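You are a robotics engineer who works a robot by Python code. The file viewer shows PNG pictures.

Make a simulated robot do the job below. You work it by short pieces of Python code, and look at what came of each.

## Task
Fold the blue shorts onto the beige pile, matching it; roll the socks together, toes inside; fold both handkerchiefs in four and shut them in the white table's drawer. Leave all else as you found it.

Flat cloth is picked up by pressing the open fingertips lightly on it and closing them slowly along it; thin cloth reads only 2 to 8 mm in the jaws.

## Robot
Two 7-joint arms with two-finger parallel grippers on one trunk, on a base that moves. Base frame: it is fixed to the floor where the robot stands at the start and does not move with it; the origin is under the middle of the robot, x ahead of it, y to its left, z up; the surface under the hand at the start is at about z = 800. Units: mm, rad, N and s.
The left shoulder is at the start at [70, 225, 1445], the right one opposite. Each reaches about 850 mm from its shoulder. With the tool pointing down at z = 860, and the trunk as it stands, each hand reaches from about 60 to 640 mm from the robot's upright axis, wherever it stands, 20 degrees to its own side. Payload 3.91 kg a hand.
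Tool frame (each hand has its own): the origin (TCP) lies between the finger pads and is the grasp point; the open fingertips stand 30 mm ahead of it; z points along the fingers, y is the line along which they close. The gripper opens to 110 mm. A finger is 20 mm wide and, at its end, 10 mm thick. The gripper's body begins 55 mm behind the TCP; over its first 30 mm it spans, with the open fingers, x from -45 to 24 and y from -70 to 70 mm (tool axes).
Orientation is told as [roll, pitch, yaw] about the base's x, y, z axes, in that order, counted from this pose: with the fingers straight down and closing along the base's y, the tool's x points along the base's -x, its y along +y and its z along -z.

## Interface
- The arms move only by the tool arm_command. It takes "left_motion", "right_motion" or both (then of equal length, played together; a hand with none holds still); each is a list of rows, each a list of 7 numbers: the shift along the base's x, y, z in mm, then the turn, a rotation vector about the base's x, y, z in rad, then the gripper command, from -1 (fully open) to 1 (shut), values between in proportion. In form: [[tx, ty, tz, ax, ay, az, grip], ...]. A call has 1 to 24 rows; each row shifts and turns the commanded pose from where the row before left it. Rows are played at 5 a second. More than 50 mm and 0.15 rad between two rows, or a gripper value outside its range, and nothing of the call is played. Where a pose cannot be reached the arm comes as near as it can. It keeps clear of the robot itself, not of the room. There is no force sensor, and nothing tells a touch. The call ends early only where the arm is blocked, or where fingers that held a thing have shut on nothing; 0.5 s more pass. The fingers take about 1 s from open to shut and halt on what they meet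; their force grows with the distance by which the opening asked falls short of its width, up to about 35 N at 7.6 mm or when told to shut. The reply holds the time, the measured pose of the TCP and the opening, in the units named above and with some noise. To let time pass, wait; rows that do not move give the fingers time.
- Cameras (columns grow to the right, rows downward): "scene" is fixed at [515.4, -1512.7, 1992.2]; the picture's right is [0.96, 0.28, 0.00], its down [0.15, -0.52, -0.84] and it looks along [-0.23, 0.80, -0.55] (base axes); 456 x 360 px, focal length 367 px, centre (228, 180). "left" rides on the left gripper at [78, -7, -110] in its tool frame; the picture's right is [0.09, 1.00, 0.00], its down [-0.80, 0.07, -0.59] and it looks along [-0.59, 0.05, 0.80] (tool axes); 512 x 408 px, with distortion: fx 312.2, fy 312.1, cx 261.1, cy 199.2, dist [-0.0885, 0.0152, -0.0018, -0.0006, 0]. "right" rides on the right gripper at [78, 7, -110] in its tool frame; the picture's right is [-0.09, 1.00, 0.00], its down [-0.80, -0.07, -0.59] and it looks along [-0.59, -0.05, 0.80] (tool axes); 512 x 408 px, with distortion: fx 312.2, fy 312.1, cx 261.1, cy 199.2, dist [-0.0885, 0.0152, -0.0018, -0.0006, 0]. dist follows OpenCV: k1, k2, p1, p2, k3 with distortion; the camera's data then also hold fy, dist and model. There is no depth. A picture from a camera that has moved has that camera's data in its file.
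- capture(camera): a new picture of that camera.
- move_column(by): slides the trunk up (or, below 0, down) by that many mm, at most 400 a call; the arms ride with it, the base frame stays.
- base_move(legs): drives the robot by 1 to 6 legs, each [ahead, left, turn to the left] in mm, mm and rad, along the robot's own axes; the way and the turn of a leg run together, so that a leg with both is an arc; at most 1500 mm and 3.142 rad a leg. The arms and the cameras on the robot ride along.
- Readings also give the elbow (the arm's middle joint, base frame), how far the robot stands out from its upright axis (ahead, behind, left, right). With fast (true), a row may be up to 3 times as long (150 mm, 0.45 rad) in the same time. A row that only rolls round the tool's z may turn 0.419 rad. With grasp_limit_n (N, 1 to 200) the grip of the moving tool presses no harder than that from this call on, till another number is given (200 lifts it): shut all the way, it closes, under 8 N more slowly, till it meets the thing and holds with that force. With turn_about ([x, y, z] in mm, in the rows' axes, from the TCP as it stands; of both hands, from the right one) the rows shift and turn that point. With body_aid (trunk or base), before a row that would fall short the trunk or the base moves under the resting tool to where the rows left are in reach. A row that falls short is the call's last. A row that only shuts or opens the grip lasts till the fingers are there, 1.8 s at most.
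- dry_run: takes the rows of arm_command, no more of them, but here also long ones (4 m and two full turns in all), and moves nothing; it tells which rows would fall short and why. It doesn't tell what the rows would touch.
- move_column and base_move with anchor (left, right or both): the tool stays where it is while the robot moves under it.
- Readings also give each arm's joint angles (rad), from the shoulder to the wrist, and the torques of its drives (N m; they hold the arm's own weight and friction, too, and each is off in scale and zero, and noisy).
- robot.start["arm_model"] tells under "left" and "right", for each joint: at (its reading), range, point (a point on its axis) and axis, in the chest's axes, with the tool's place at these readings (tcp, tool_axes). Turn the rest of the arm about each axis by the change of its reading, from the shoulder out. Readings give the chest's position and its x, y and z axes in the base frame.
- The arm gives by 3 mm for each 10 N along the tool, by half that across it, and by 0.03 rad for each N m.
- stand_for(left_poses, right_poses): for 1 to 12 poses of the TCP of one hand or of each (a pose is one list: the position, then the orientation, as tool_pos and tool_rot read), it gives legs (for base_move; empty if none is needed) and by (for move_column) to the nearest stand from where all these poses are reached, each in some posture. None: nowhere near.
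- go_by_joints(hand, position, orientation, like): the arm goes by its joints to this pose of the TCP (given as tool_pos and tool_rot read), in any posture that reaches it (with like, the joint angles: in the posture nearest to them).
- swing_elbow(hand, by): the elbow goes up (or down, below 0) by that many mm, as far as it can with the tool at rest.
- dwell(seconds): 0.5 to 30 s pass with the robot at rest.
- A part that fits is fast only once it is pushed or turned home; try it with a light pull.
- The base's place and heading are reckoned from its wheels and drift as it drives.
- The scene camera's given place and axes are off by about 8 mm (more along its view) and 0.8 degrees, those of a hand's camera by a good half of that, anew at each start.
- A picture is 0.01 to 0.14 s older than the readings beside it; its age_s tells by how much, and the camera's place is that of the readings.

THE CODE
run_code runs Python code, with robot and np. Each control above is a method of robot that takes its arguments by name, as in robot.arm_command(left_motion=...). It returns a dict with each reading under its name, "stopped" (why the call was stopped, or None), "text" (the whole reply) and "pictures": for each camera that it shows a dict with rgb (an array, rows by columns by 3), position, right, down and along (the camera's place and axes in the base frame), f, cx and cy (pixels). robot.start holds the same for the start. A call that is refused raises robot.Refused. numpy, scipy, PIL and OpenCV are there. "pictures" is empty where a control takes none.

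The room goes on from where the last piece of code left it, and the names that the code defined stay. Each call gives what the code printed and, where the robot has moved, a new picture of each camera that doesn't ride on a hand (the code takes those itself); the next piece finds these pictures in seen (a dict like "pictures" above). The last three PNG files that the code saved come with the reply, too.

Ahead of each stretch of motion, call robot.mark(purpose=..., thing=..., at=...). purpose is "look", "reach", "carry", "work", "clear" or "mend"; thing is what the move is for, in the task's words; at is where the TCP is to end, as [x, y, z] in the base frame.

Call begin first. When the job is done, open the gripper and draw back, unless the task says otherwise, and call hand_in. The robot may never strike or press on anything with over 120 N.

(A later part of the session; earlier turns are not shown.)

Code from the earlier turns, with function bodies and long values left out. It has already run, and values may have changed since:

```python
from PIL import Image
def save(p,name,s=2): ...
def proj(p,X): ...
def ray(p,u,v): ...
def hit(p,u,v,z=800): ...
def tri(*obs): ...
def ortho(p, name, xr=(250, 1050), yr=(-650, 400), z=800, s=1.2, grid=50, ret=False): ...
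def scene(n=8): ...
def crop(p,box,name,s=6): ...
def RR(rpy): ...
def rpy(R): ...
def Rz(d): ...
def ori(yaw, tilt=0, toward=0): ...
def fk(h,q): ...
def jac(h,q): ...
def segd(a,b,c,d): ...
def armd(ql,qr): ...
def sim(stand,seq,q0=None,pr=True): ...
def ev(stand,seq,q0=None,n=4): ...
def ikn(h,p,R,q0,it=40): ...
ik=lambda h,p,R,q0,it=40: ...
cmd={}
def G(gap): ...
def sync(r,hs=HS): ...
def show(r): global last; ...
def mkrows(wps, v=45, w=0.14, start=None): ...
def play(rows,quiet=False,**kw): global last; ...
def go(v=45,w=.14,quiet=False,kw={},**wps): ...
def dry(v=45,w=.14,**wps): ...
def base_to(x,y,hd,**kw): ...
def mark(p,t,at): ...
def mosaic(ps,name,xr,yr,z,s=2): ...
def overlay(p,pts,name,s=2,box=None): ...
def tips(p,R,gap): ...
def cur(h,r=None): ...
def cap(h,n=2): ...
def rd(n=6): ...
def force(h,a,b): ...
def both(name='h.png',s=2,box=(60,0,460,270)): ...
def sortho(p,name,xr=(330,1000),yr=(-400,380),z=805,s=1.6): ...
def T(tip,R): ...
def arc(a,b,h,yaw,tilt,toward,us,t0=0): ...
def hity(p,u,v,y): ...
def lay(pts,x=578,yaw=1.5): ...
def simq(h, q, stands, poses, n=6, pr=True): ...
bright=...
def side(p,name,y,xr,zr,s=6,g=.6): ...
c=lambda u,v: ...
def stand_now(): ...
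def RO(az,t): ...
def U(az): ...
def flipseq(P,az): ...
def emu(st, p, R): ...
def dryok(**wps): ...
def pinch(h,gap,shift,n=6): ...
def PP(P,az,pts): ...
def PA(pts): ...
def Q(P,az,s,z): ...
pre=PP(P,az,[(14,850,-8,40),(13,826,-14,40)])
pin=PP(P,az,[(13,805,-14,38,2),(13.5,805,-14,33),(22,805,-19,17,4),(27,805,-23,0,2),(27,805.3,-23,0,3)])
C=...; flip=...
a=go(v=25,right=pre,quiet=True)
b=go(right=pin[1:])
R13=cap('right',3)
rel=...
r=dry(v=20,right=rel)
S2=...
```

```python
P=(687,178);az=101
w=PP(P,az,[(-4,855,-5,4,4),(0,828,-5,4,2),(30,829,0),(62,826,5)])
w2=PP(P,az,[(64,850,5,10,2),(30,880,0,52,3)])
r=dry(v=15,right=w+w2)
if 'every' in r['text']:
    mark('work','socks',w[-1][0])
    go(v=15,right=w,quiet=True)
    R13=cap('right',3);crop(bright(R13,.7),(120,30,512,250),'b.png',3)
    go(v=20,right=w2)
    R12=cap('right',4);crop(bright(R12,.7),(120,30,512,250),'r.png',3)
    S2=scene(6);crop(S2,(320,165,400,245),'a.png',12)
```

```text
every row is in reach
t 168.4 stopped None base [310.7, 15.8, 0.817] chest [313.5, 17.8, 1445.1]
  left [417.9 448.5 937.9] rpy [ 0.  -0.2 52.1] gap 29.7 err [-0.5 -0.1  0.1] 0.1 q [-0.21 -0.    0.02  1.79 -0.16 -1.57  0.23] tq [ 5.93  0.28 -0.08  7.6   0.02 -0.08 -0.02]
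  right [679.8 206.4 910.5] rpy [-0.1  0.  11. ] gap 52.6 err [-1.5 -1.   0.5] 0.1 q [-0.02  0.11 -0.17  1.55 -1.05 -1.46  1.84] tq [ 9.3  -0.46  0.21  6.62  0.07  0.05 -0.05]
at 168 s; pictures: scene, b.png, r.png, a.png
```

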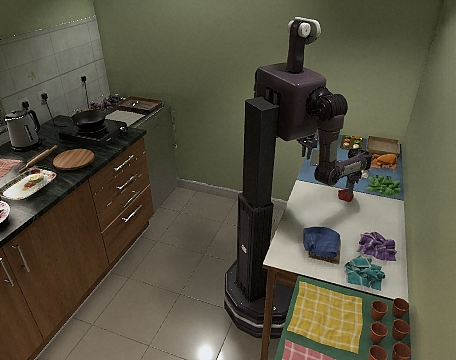

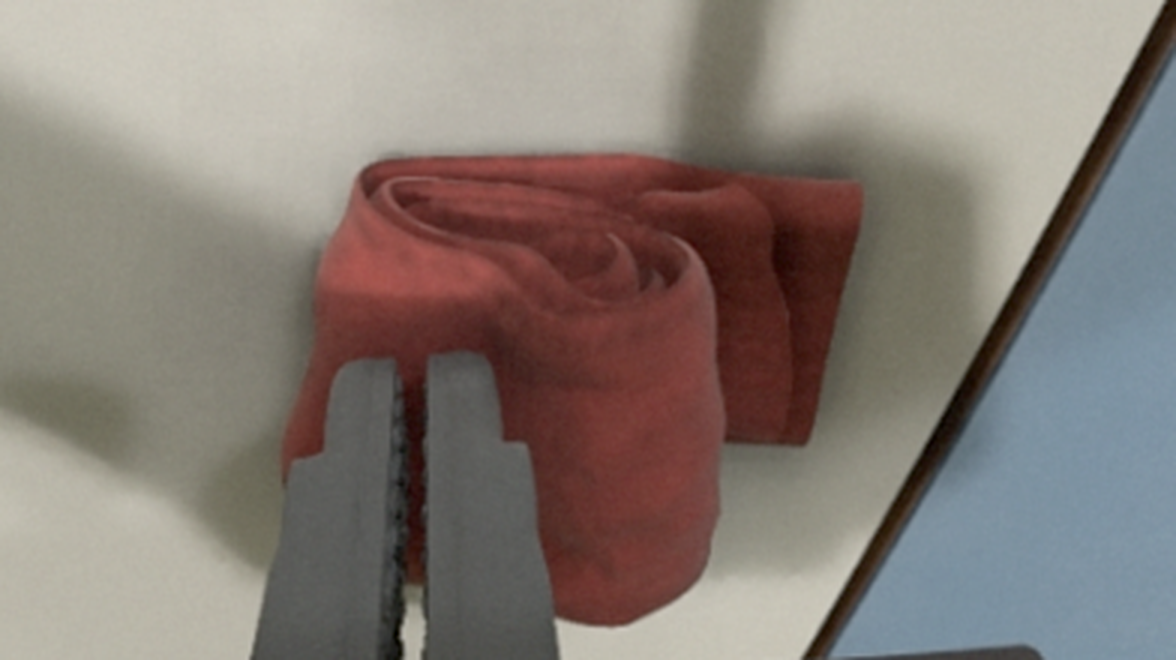

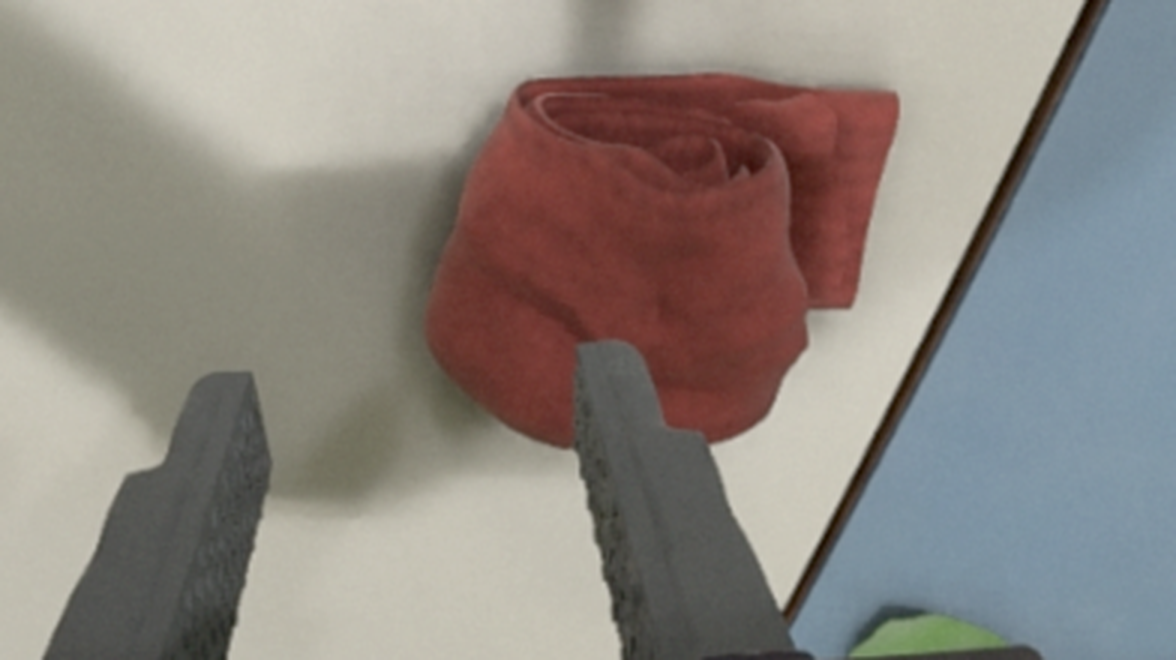

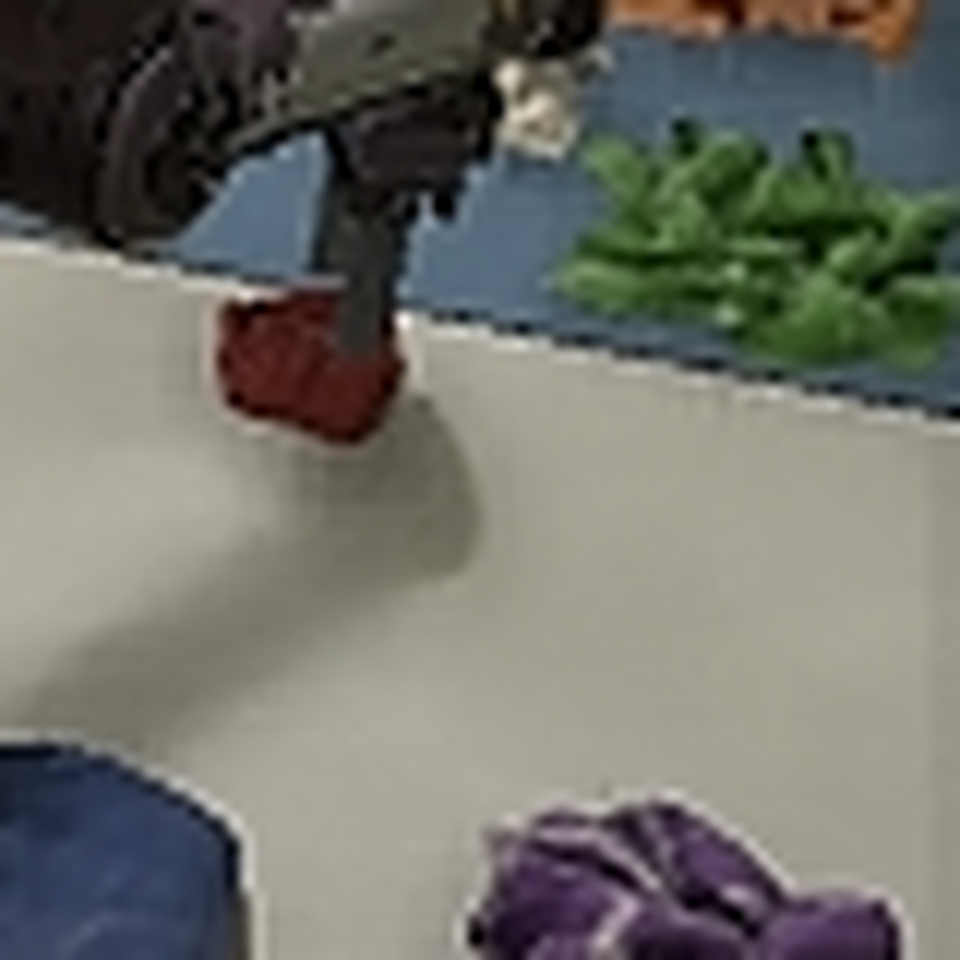

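```python
ortho(bright(R12,.7),'o.png',(600,780),(160,360),815,5)
P=(678,220);az=97
pre=PP(P,az,[(16,858,-8,50),(16,830,-12,50)])
pin=PP(P,az,[(16,806,-12,48,2),(16.5,806,-12,42),(27,806,-18,22,4),(34,806,-22,0,2),(34,806.3,-22,0,3)])
for back in (50,80,110,140):
    D=-U(100)*back
    P2=np.array([*P,0])+D;C=Q(P2,100,66,0)
    flip=PA([(Q(P,az,34,815)+D*.2,97,-18),(Q(P2,az,34,826),98,-8),(Q(P2,az,44,850),100,12),(Q(C,100,0,858),100,28),(Q(C,100,20,850),100,40),(Q(C,100,34,833),100,45)])
    rel=PA([(Q(C,100,36,835),100,45,24,3),(Q(C,100,54,838),100,38,26,3),(Q(C,100,52,860),100,22,34),(Q(C,100,15,885),100,0,52)])
    tx=dryok(right=[w[:3] for w in pre+pin[-1:]+flip+rel]);print(back,tx)
    if 'every' in tx:break
```

```text
50 right hand would fall short: row 9, 10, 11 (row 9: the arm is stretched; short by 27.0 mm and 0.105 rad; another posture of the arm reaches the last pose; with body_aid the robot looks for a place from which the rows are in reach)
80 right hand would fall short: row 9, 10, 11 (row 9: the arm would meet the robot's body; short by 14.0 mm and 0.052 rad; another posture of the arm reaches the last pose; with body_aid the robot looks for a place from which the rows are in reach)
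110 every row is in reach
at 168 s; pictures: scene, o.png
```

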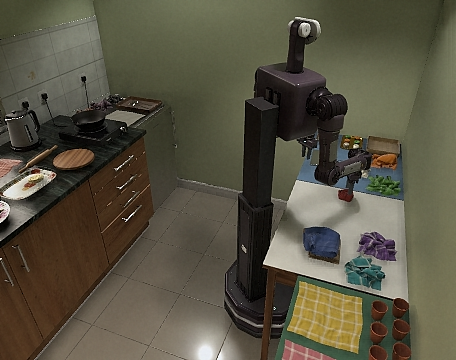

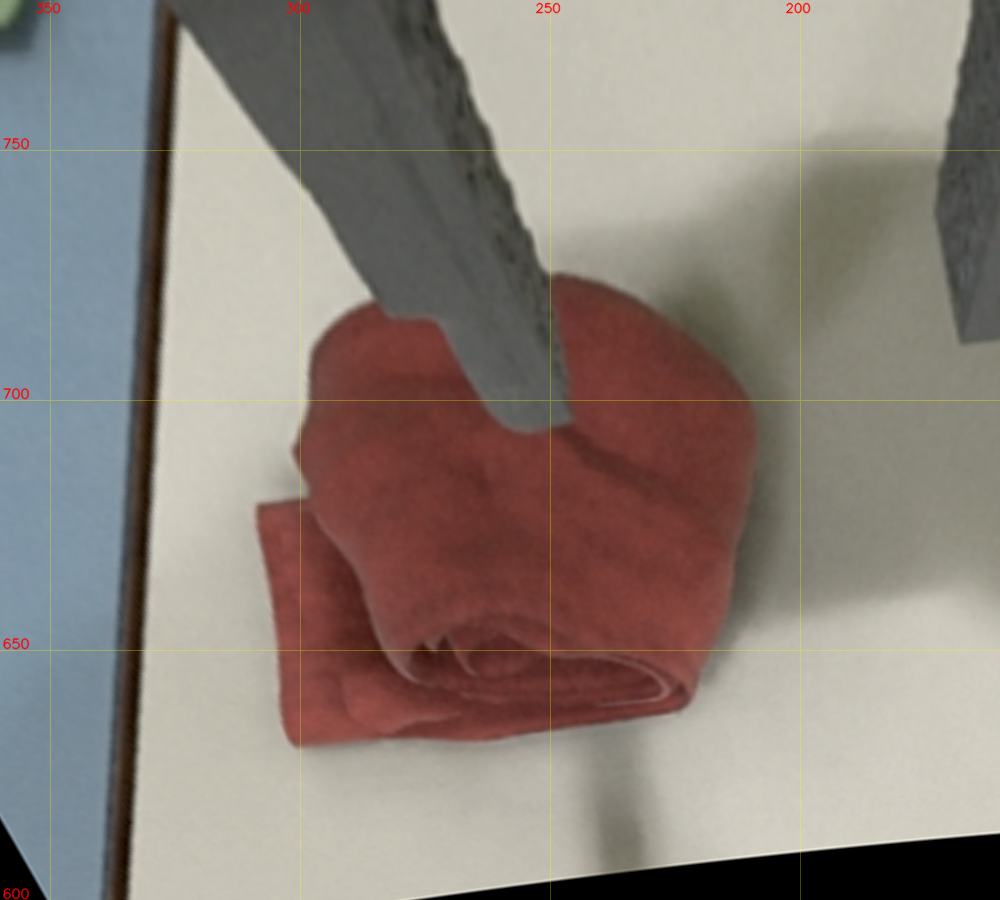

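```python
P=(671,213);az=95
pre=PP(P,az,[(18,858,-8,52),(17,830,-12,52)])
pin=PP(P,az,[(17,806,-12,50,2),(17.5,806,-12,44),(29,806,-18,22,4),(36,806,-22,0,2),(36,806.3,-22,0,3)])
D=-U(100)*115
P2=np.array([*P,0])+D;C=Q(P2,98,68,0)
flip=PA([(Q(P,az,36,815)+D*.2,96,-18),(Q(P2,az,36,826),97,-8),(Q(P2,az,45,850),98,12),(Q(C,98,0,858),98,28),(Q(C,98,20,850),98,40),(Q(C,98,32,834),98,45)])
mark('work','socks',flip[-1][0])
a=go(v=25,right=pre,quiet=True)
b=go(right=pin)
R13=cap('right',3);crop(bright(R13,.7),(120,30,512,250),'b.png',3)
if b['right_finger_gap']>5:
    go(v=22,right=flip)
    R13=cap('right',3);crop(bright(R13,.7),(120,30,512,250),'r.png',3)
    S2=scene(6);crop(S2,(320,165,400,245),'a.png',12)
```

```text
t 173.0 stopped None base [310.7, 15.8, 0.817] chest [313.3, 16.9, 1445.2]
  left [418.2 448.3 938. ] rpy [ 0.  -0.2 52.1] gap 29.7 err [-0.2 -0.3  0.2] 0.1 q [-0.21 -0.    0.02  1.78 -0.16 -1.57  0.23] tq [ 4.96  0.06 -0.1   8.05 -0.02 -0.05 -0.02]
  right [669.1 237.5 837.3] rpy [21.9  0.   4.9] gap 9.5 err [ 0.3 -0.2  3.2] 0.1 q [-0.05  0.32 -0.45  1.41 -0.53 -0.76  1.72] tq [ 5.58  0.76  0.53  4.74 -0.02  0.22 -0.02]
t 177.3 stopped None base [310.7, 15.8, 0.817] chest [313.9, 19.2, 1445.9]
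  left [417.6 448.9 937.7] rpy [ 0.  -0.1 52.1] gap 29.7 err [-0.8  0.3 -0.1] 0.0 q [-0.22 -0.    0.02  1.79 -0.16 -1.57  0.23] tq [ 5.2  -0.27 -0.05  7.92 -0.02 -0.07  0.01]
  right [673.5 219.5 854.9] rpy [-45.    0.1   7.9] gap 8.4 err [-0.6 -0.3 -0.3] 0.1 q [ 0.62 -0.17 -0.58  0.32 -0.64 -1.69  1.84] tq [15.22 -3.7   0.42  4.76 -0.21 -0.85 -0.08]
at 177 s; pictures: scene, b.png, r.png, a.png
```

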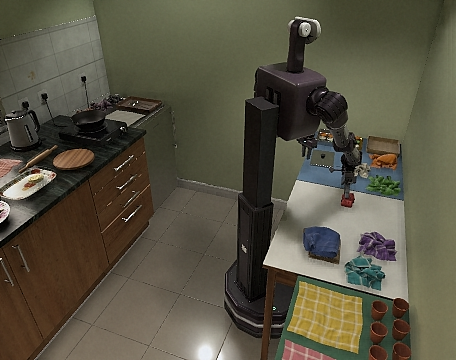

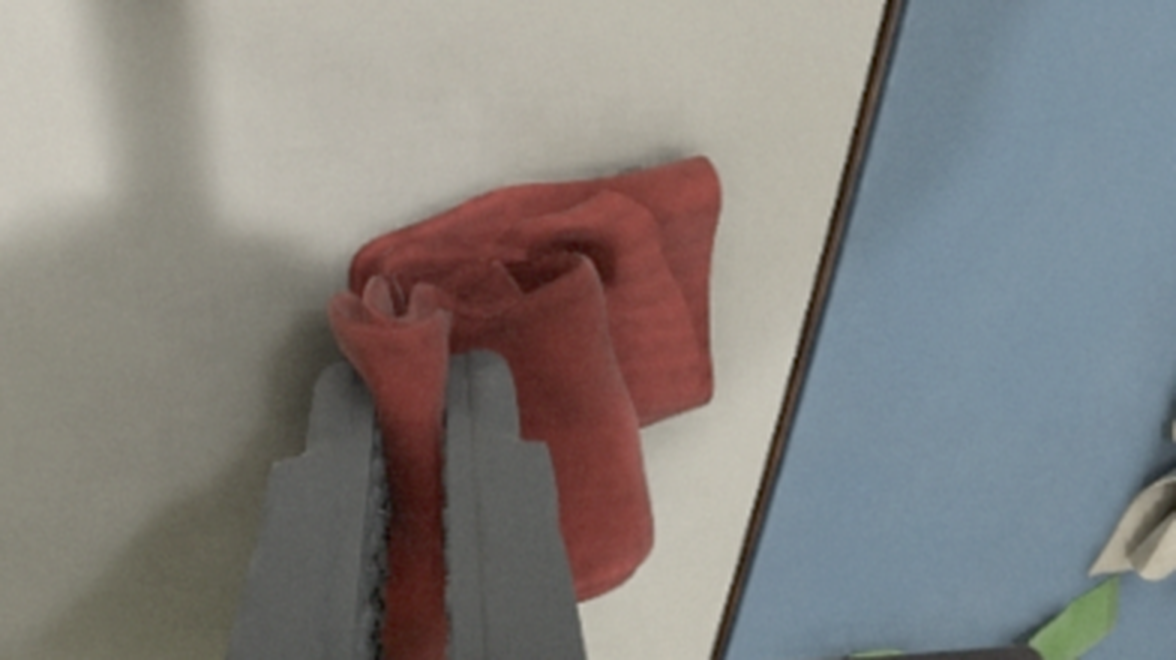

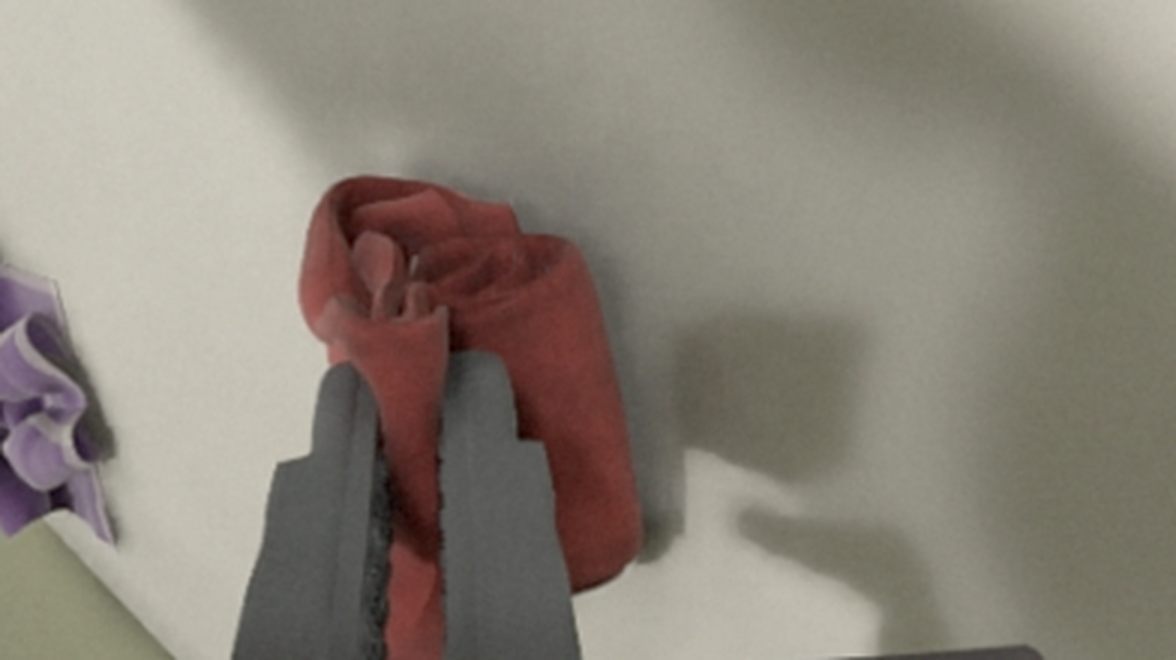

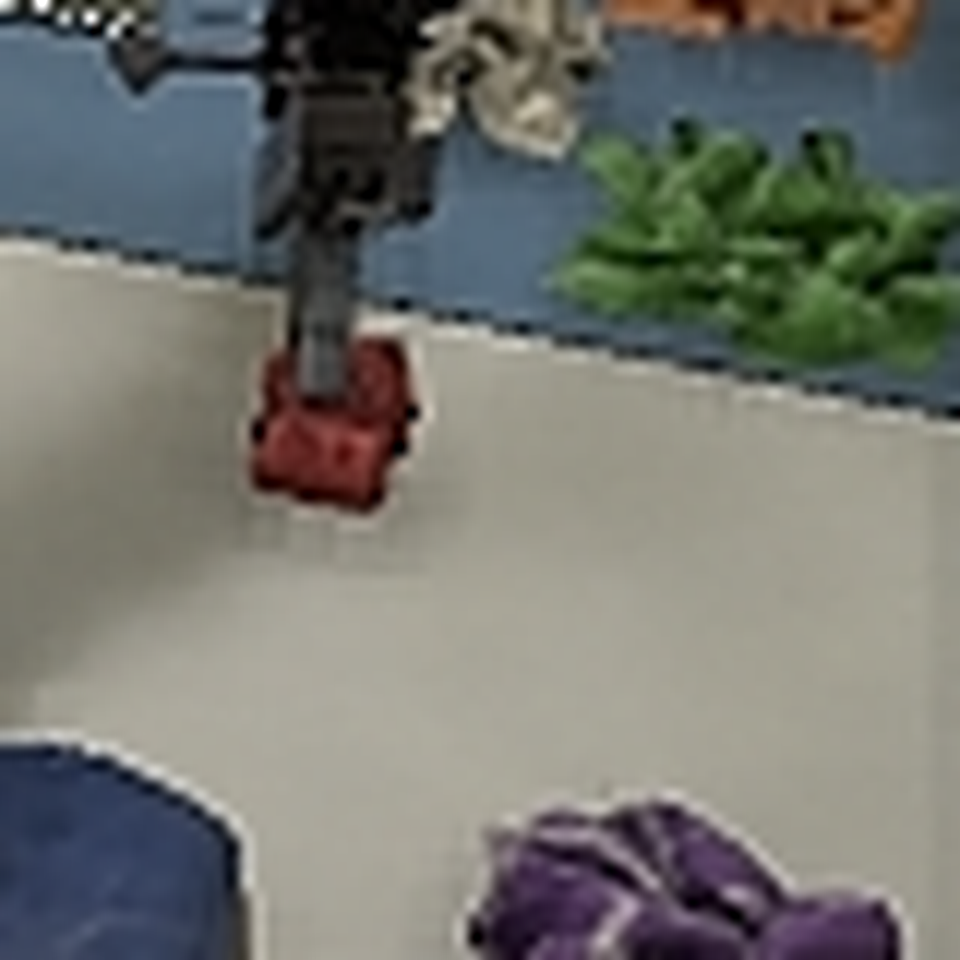

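```python
rel=PA([(Q(C,98,34,835),98,45,20,4),(Q(C,98,56,836),98,38,24,4),(Q(C,98,54,860),98,22,34),(Q(C,98,15,885),98,0,60)])
r=dry(v=20,right=rel)
if 'every' in r['text']:
    mark('clear','socks',rel[-1][0])
    go(v=20,right=rel[:1],quiet=True)
    R13=cap('right',3);crop(bright(R13,.7),(120,30,512,250),'b.png',3)
    go(v=20,right=rel[1:])
    R12=cap('right',4);crop(bright(R12,.7),(120,30,512,250),'r.png',3)
    ortho(bright(R12,.7),'o.png',(600,780),(110,310),818,5)
```

```text
every row is in reach
t 181.7 stopped None base [310.7, 15.8, 0.817] chest [313.7, 18.0, 1445.1]
  left [418.  448.6 937.8] rpy [ 0.  -0.1 52.1] gap 29.7 err [-0.4  0.   0. ] 0.0 q [-0.21 -0.    0.02  1.79 -0.16 -1.57  0.23] tq [ 5.85  0.18  0.06  7.49 -0.01 -0.08 -0.02]
  right [678.1 181.6 915.5] rpy [0.  0.2 8.2] gap 59.4 err [-1.3 -0.3  0.5] 0.3 q [-0.07  0.11 -0.11  1.61 -1.2  -1.46  1.98] tq [8.56 0.38 0.26 6.57 0.01 0.06 0.04]
at 182 s; pictures: scene, b.png, r.png, o.png
```

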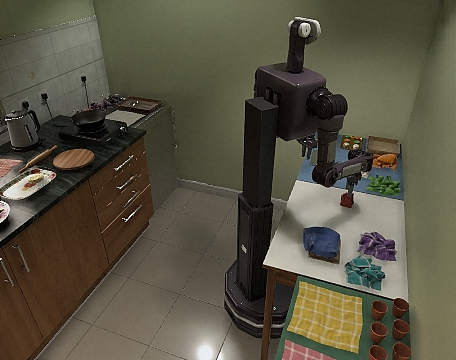

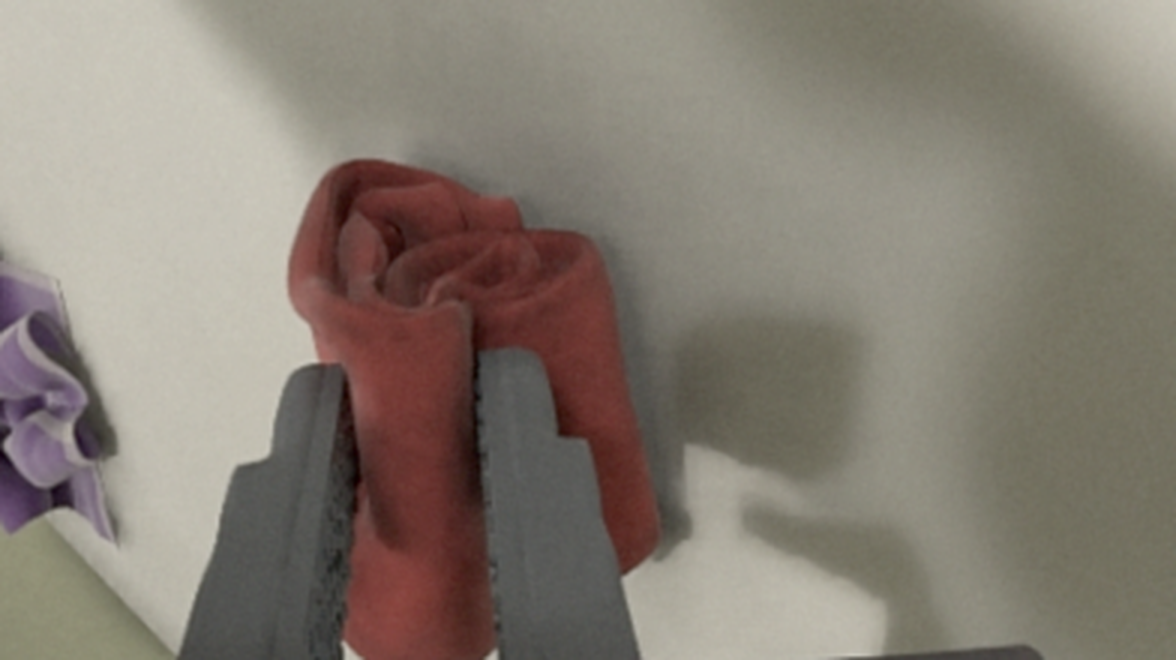

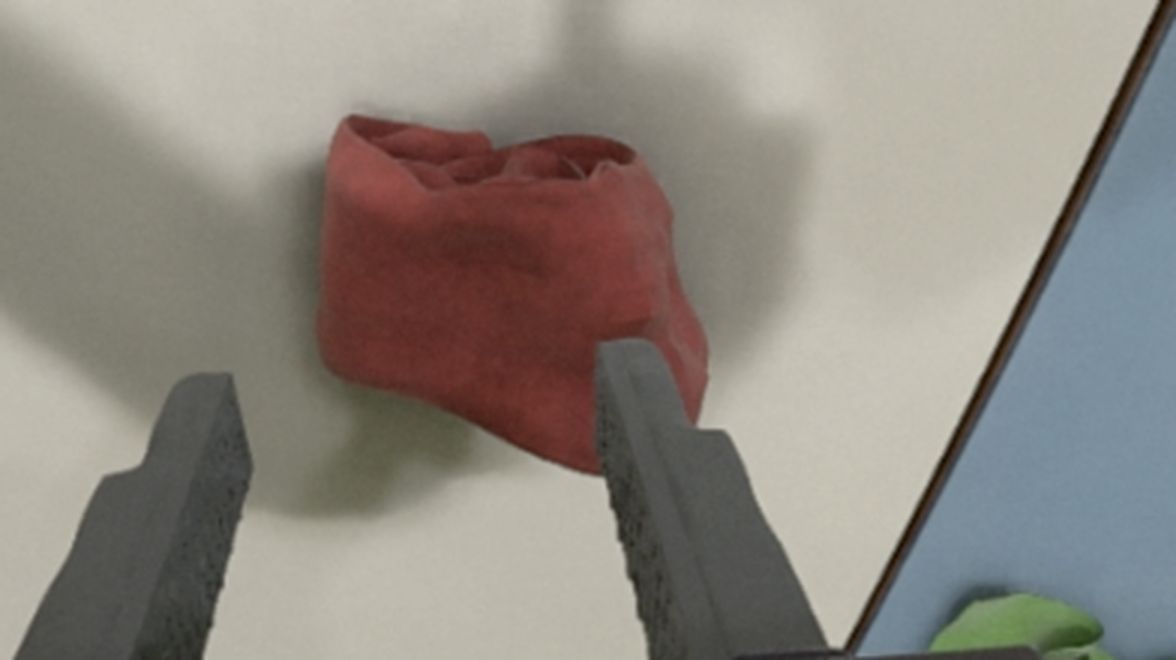

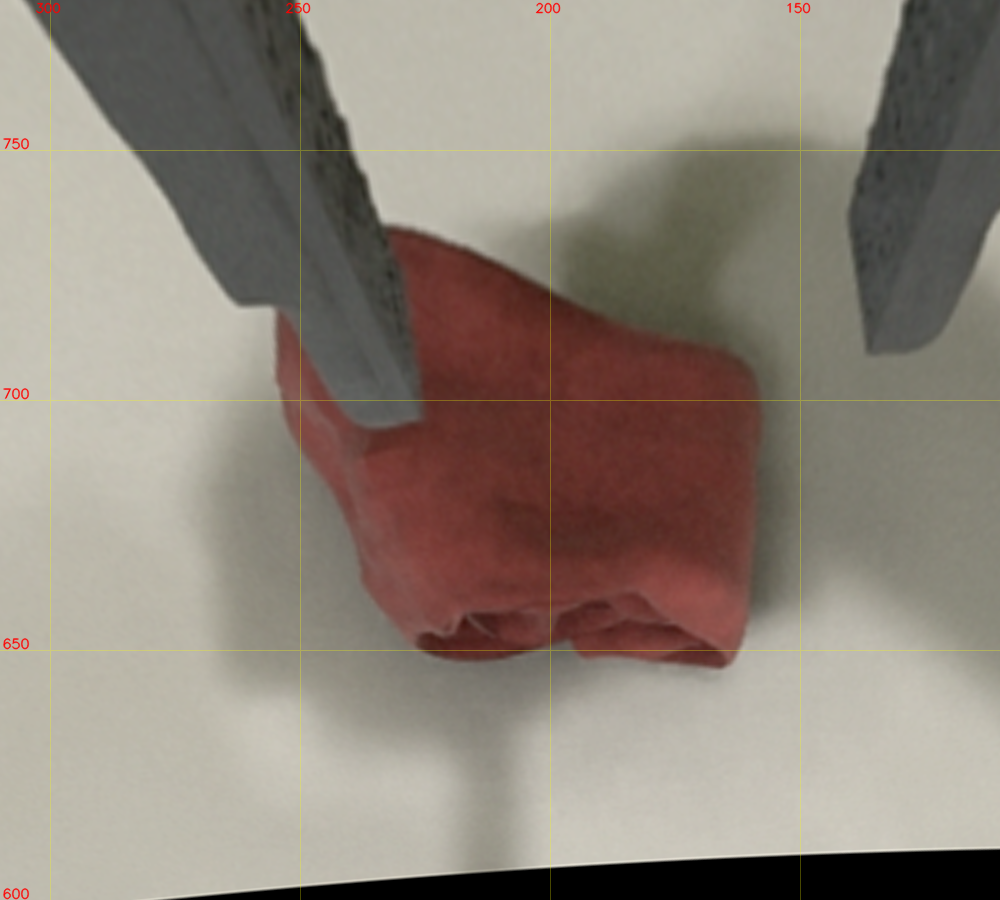

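```python
for tip,t in (((625,200,845),35),((630,200,850),28),((635,200,855),20)):
    Rv=ori(0,t,180);wp=dict(right=[(T(tip,Rv),Rv,G(100))])
    r=dry(**wp)
    if 'every' in r['text']:
        mark('look','socks',wp['right'][-1][0]);go(**wp)
        R14=cap('right',6);im=bright(R14,.6)
        u,v=proj(R14,[660,200,825]).astype(int)
        Image.fromarray(im['rgb'][v-70:v+60,u-100:u+100][::-1,::-1]).resize((1400,910),Image.LANCZOS).save('r.png')
        break
```

```text
every row is in reach
t 183.2 stopped None base [310.7, 15.8, 0.817] chest [313.1, 19.0, 1445.1]
  left [417.4 449.1 937.7] rpy [ 0.  -0.2 52.1] gap 29.7 err [-1.   0.5 -0.1] 0.1 q [-0.21 -0.    0.02  1.79 -0.16 -1.57  0.23] tq [ 5.04 -0.55  0.23  7.89 -0.09 -0.04 -0.06]
  right [606.5 200.4 870.1] rpy [  0.  -35.3  -0.2] gap 100.1 err [-1.3  0.4  0.5] 0.3 q [ 0.46  0.39 -1.57  1.51 -0.2  -1.55  2.49] tq [ 8.51 -1.42  4.21  5.37  0.31 -0.35 -0.03]
at 183 s; pictures: scene, r.png
```

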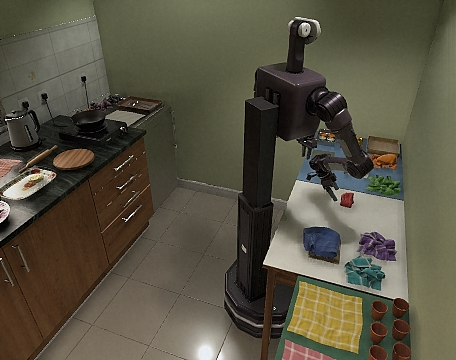

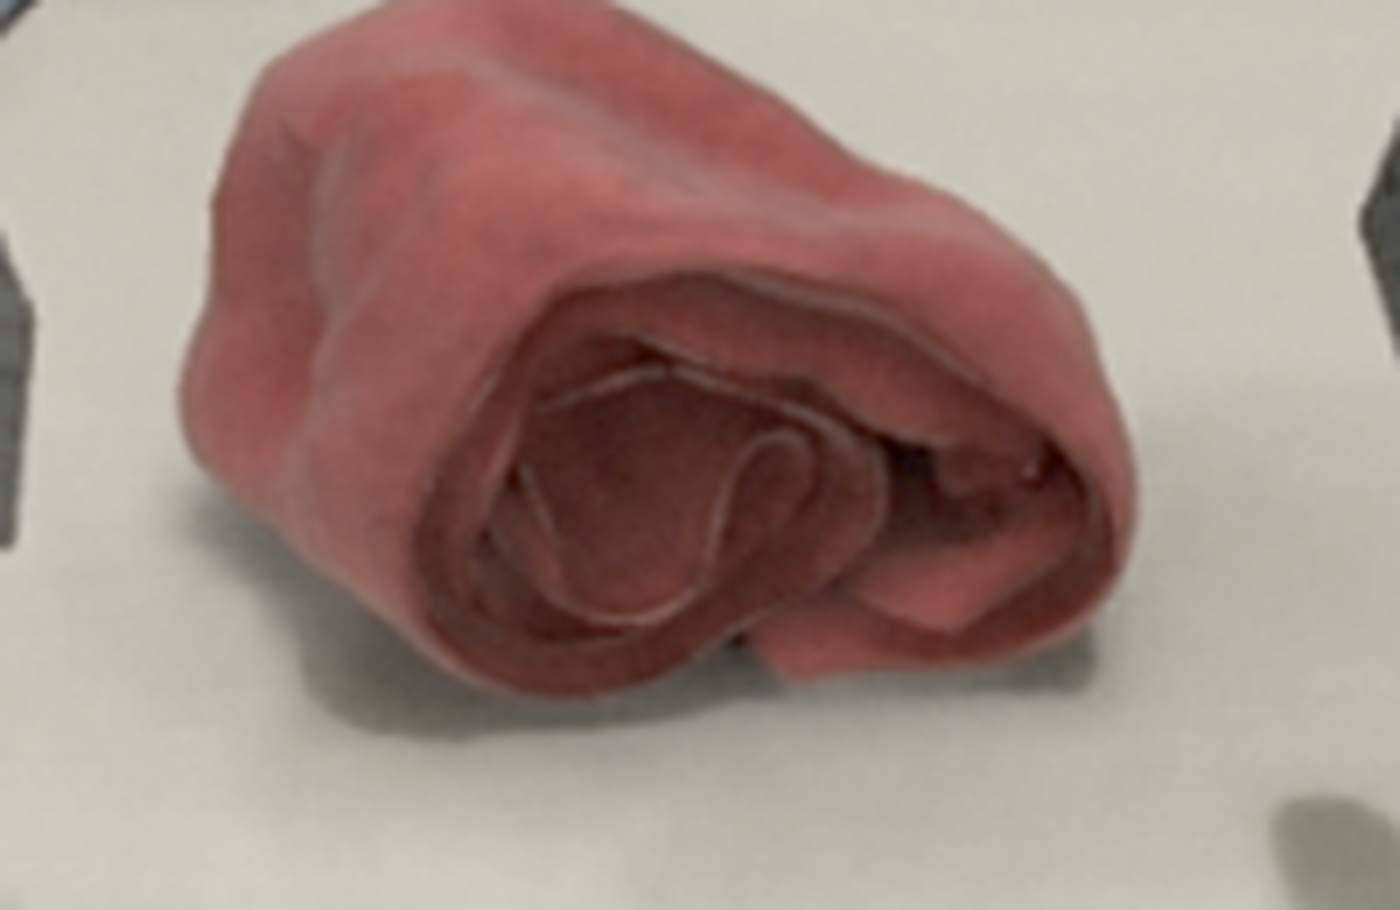

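```python
P=(681,242);az=92
pre=PP(P,az,[(-16,866,6,50),(-16,835,12,50)])
pin=PP(P,az,[(-15,806,12,48,3),(-15.5,806,12,42),(-26,806,18,22,4),(-33,806,20,0,2),(-33,806.3,20,0,3)])
back=PP(P,az,[(-25,830,14),(-15,868,5),(-40,885,-5),(-85,872,-15),(-118,845,-30),(-132,826,-38)])
rel=PP(P,az,[(-134,828,-38,20,3),(-152,834,-32,24,3),(-150,860,-15,34),(-105,882,0,50)])
print(dryok(right=[w[:3] for w in pre+pin[-1:]+back+rel]))
mark('mend','socks',pin[-1][0])
a=go(v=25,right=pre,quiet=True)
R13=cap('right',3);overlay(bright(R13,.7),tips(pin[0][0],pin[0][1],48),'b.png',3,(80,30,440,250))
```

```text
every row is in reach
at 185 s; pictures: scene, b.png
```

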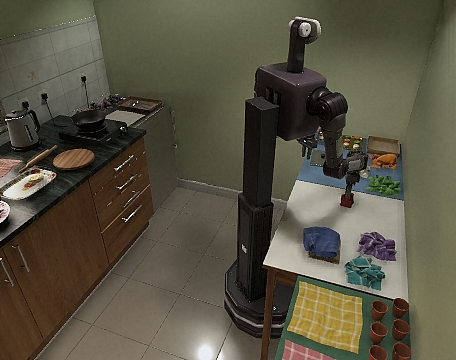

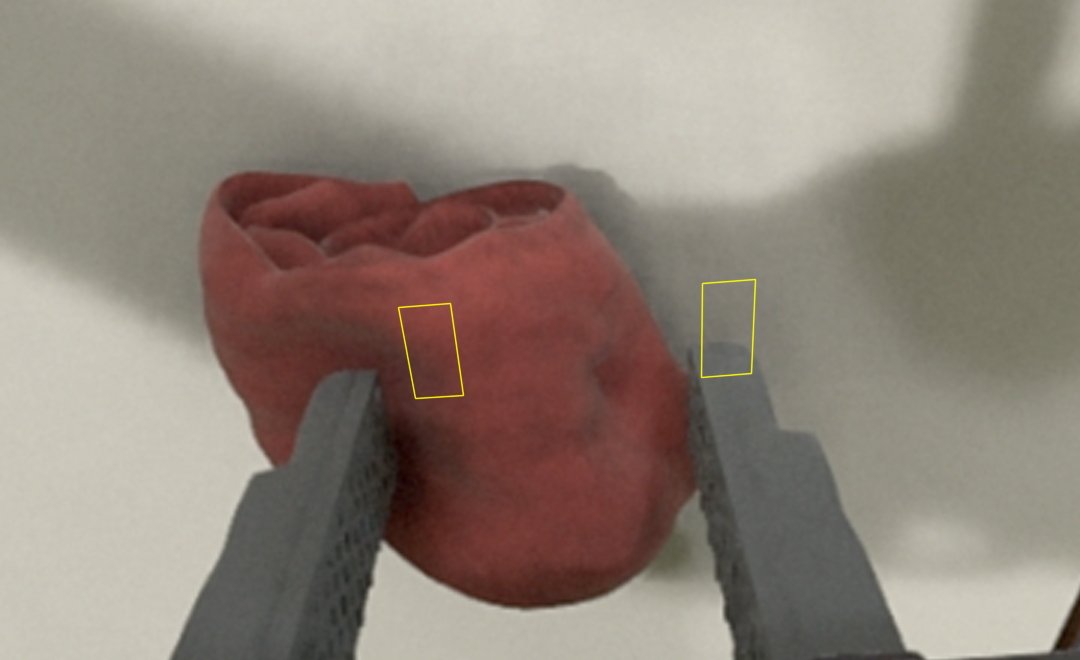

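```python
pin=PP(P,az,[(-12,838,12,42,2),(-11,805.5,12,40,4),(-11.5,805.5,12,35),(-20,805.5,17,19,4),(-26,805.5,20,0,2),(-26,805.8,20,0,3)])
b=go(right=pin)
back=PP(P,az,[(-18,830,14),(0,868,5),(-15,892,-5),(-60,885,-12)])
mark('mend','socks',back[-1][0])
if b['right_finger_gap']>4:
    go(v=22,right=back)
    R13=cap('right',3);crop(bright(R13,.7),(120,0,512,250),'r.png',3)
    S2=scene(6);crop(S2,(320,165,400,245),'a.png',12)
```

```text
t 188.9 stopped None base [310.7, 15.9, 0.817] chest [313.5, 18.6, 1445.7]
  left [417.6 448.8 937.8] rpy [ 0.  -0.1 52.1] gap 29.7 err [-0.8  0.2  0. ] 0.0 q [-0.21 -0.    0.02  1.79 -0.16 -1.57  0.23] tq [ 5.39 -0.24  0.    7.96  0.01 -0.07 -0.02]
  right [681.1 227.4 837.4] rpy [-19.8  -0.1   1.8] gap 9.0 err [-0.4  1.1  3.4] 0.3 q [ 0.29  0.04 -0.45  0.97 -0.65 -1.52  1.83] tq [ 9.67 -0.97  0.77  4.47 -0.16 -0.24 -0.05]
t 191.4 stopped None base [310.7, 15.8, 0.817] chest [313.7, 18.1, 1445.6]
  left [418.3 449.  937.6] rpy [ 0.  -0.1 52.1] gap 29.7 err [-0.1  0.4 -0.2] 0.0 q [-0.21 -0.    0.02  1.78 -0.16 -1.57  0.23] tq [ 5.4   0.22 -0.14  7.91  0.01 -0.05 -0.03]
  right [682.7 174.9 915.2] rpy [11.9 -0.1  1.8] gap 8.6 err [-0.6 -0.9  0.9] 0.3 q [-0.24  0.2  -0.09  1.76 -0.89 -1.19  1.81] tq [5.98 1.54 0.68 7.24 0.09 0.32 0.03]
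at 192 s; pictures: scene, r.png, a.png
```

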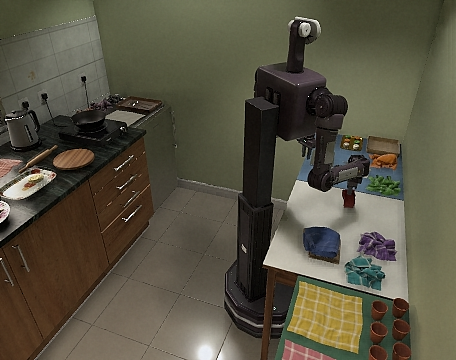

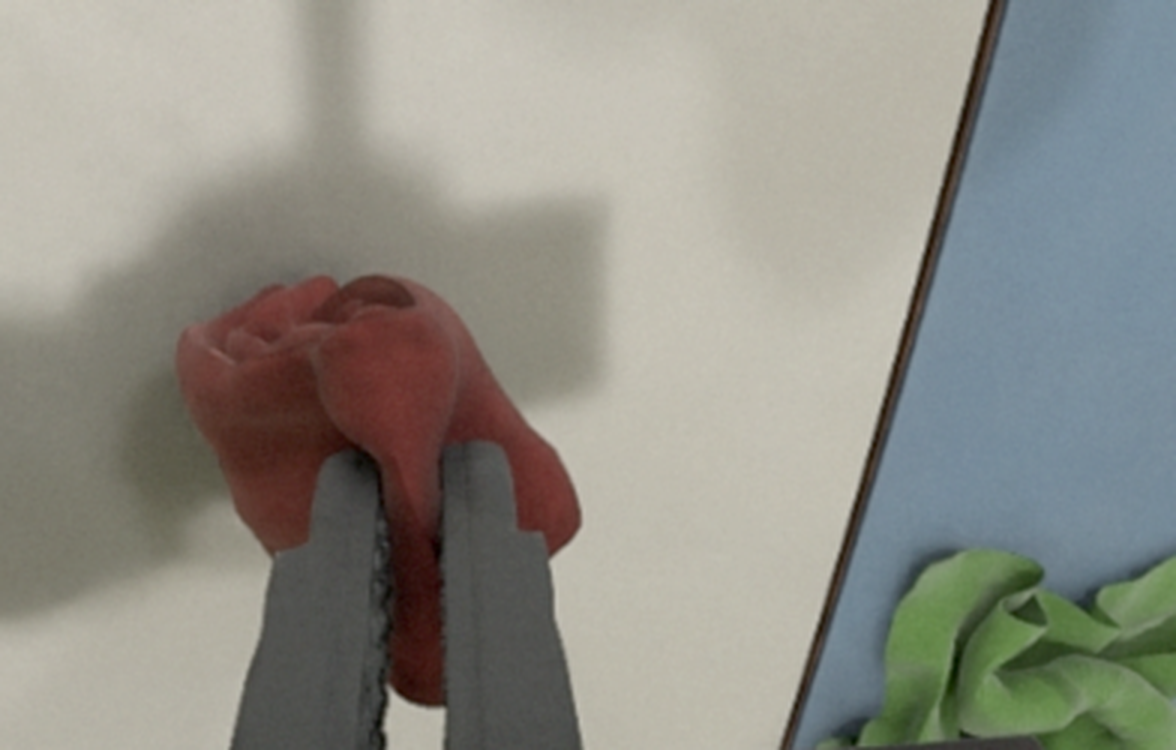

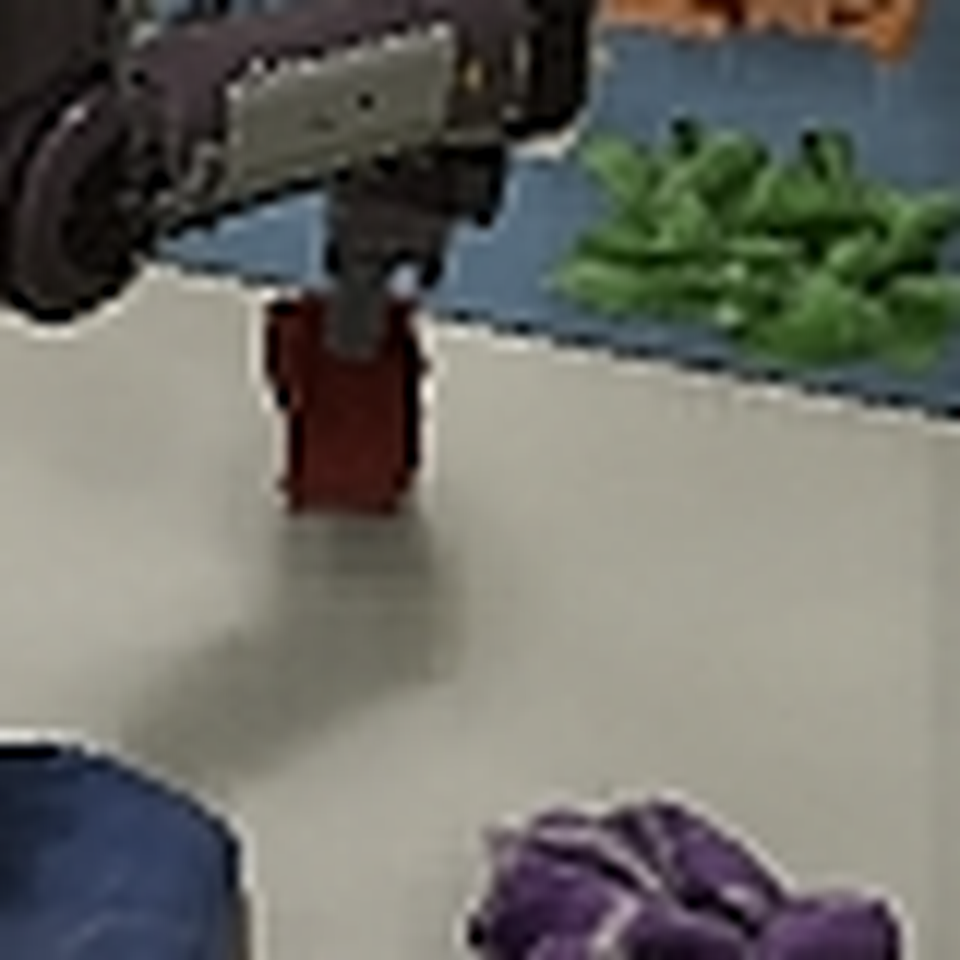

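```python
lay2=PP(P,az,[(-45,902,-12),(-8,902,-10),(-22,882,-15),(-55,858,-25),(-92,836,-35),(-112,824,-38)])
rel=PP(P,az,[(-114,826,-38,20,3),(-130,834,-32,26,3),(-128,862,-15,36),(-110,882,0,50)])
print(dryok(right=[w[:3] for w in lay2+rel]))
mark('mend','socks',lay2[-1][0])
go(v=22,right=lay2,quiet=True)
R13=cap('right',3);crop(bright(R13,.7),(120,0,512,250),'b.png',3)
go(v=22,right=rel)
R12=cap('right',4);crop(bright(R12,.7),(60,30,512,250),'r.png',3)
ortho(bright(R12,.7),'o.png',(600,800),(20,280),815,5)
```

```text
every row is in reach
t 199.2 stopped None base [310.7, 15.9, 0.817] chest [313.7, 17.7, 1444.8]
  left [418.1 448.5 937.9] rpy [ 0.  -0.1 52.1] gap 29.7 err [-0.3 -0.1  0.1] 0.0 q [-0.21 -0.    0.02  1.79 -0.16 -1.57  0.23] tq [ 4.99  0.   -0.09  7.98 -0.02 -0.05 -0.02]
  right [684.9 132.7 912.4] rpy [0.2 0.2 1.8] gap 49.7 err [0.1 0.6 0.4] 0.4 q [-0.19  0.16 -0.02  1.71 -1.22 -1.41  2.05] tq [ 5.62  0.72  0.68  7.15 -0.11 -0.05 -0.03]
at 199 s; pictures: scene, b.png, r.png, o.png
```

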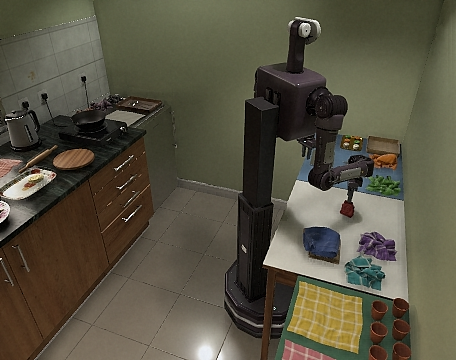

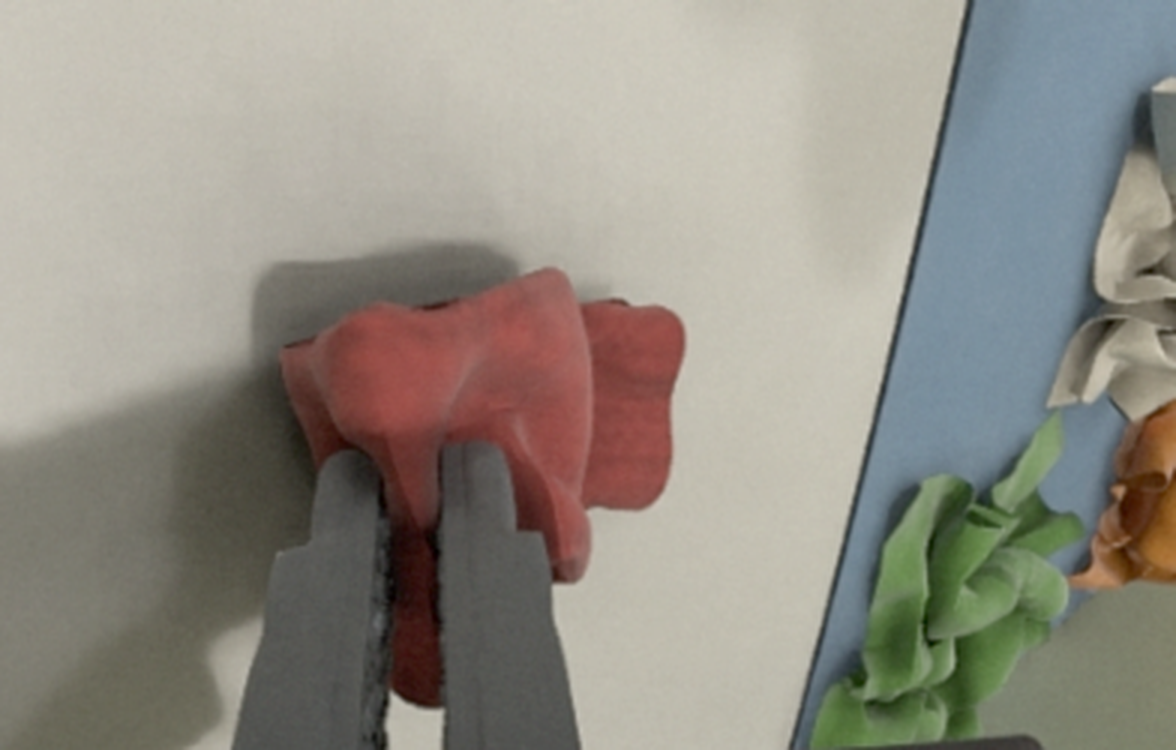

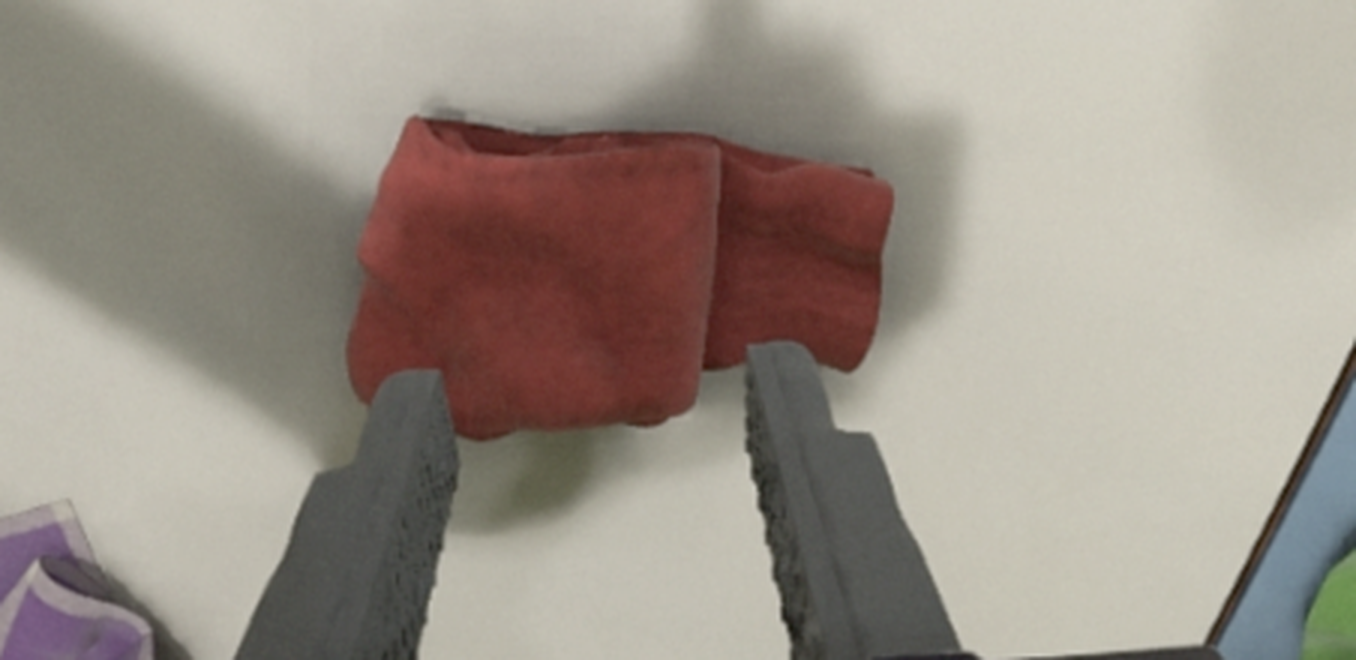

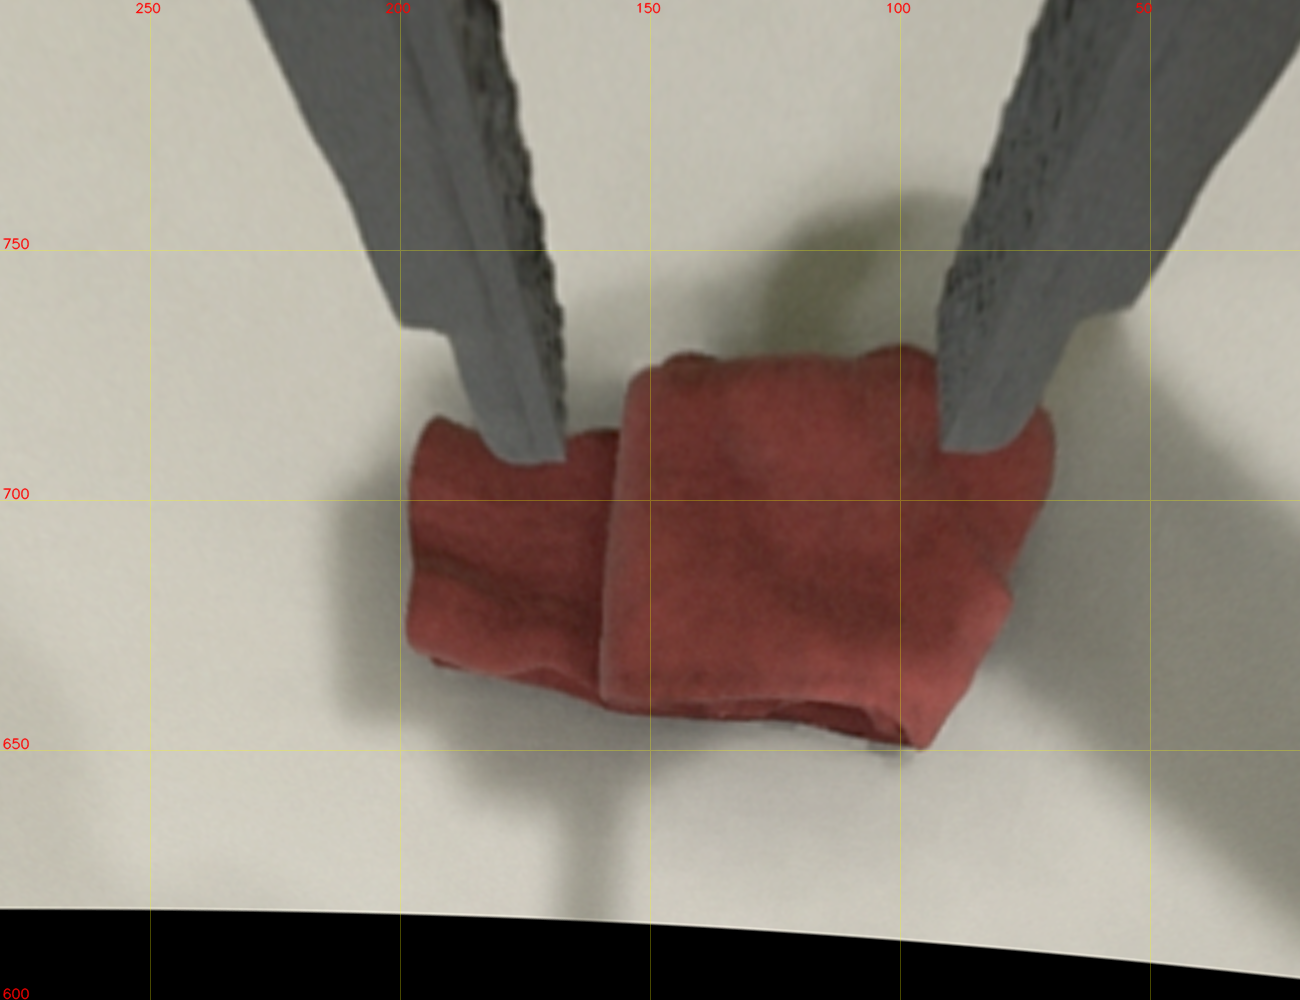

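```python
P=(693,158);az=86
pre=PP(P,az,[(-12,850,8,32),(-10,826,12,32)])
pin=PP(P,az,[(-9,812.5,12,32,2),(-9.5,812.5,12,27),(-16,812,14,14,4),(-20,811.5,15,0,2),(-20,811.5,15,0,3)])
mark('mend','socks',pin[-1][0])
go(v=25,right=pre,quiet=True)
b=go(right=pin)
R13=cap('right',3);crop(bright(R13,.7),(60,30,512,250),'r.png',3)
```

```text
t 204.1 stopped None base [310.7, 15.9, 0.817] chest [313.8, 18.1, 1444.8]
  left [418.  448.6 937.8] rpy [ 0.  -0.1 52.1] gap 29.7 err [-0.4  0.   0. ] 0.0 q [-0.21 -0.    0.02  1.79 -0.16 -1.57  0.23] tq [ 5.44 -0.1  -0.08  8.02  0.   -0.05 -0.02]
  right [692.3 145.9 841.7] rpy [-14.9  -0.1  -4.1] gap 7.7 err [0.2 0.1 1.2] 0.2 q [ 0.05  0.19 -0.27  1.28 -0.95 -1.47  2.07] tq [ 8.47  1.32  1.05  5.73 -0.14 -0.24  0.01]
at 204 s; pictures: scene, r.png
```

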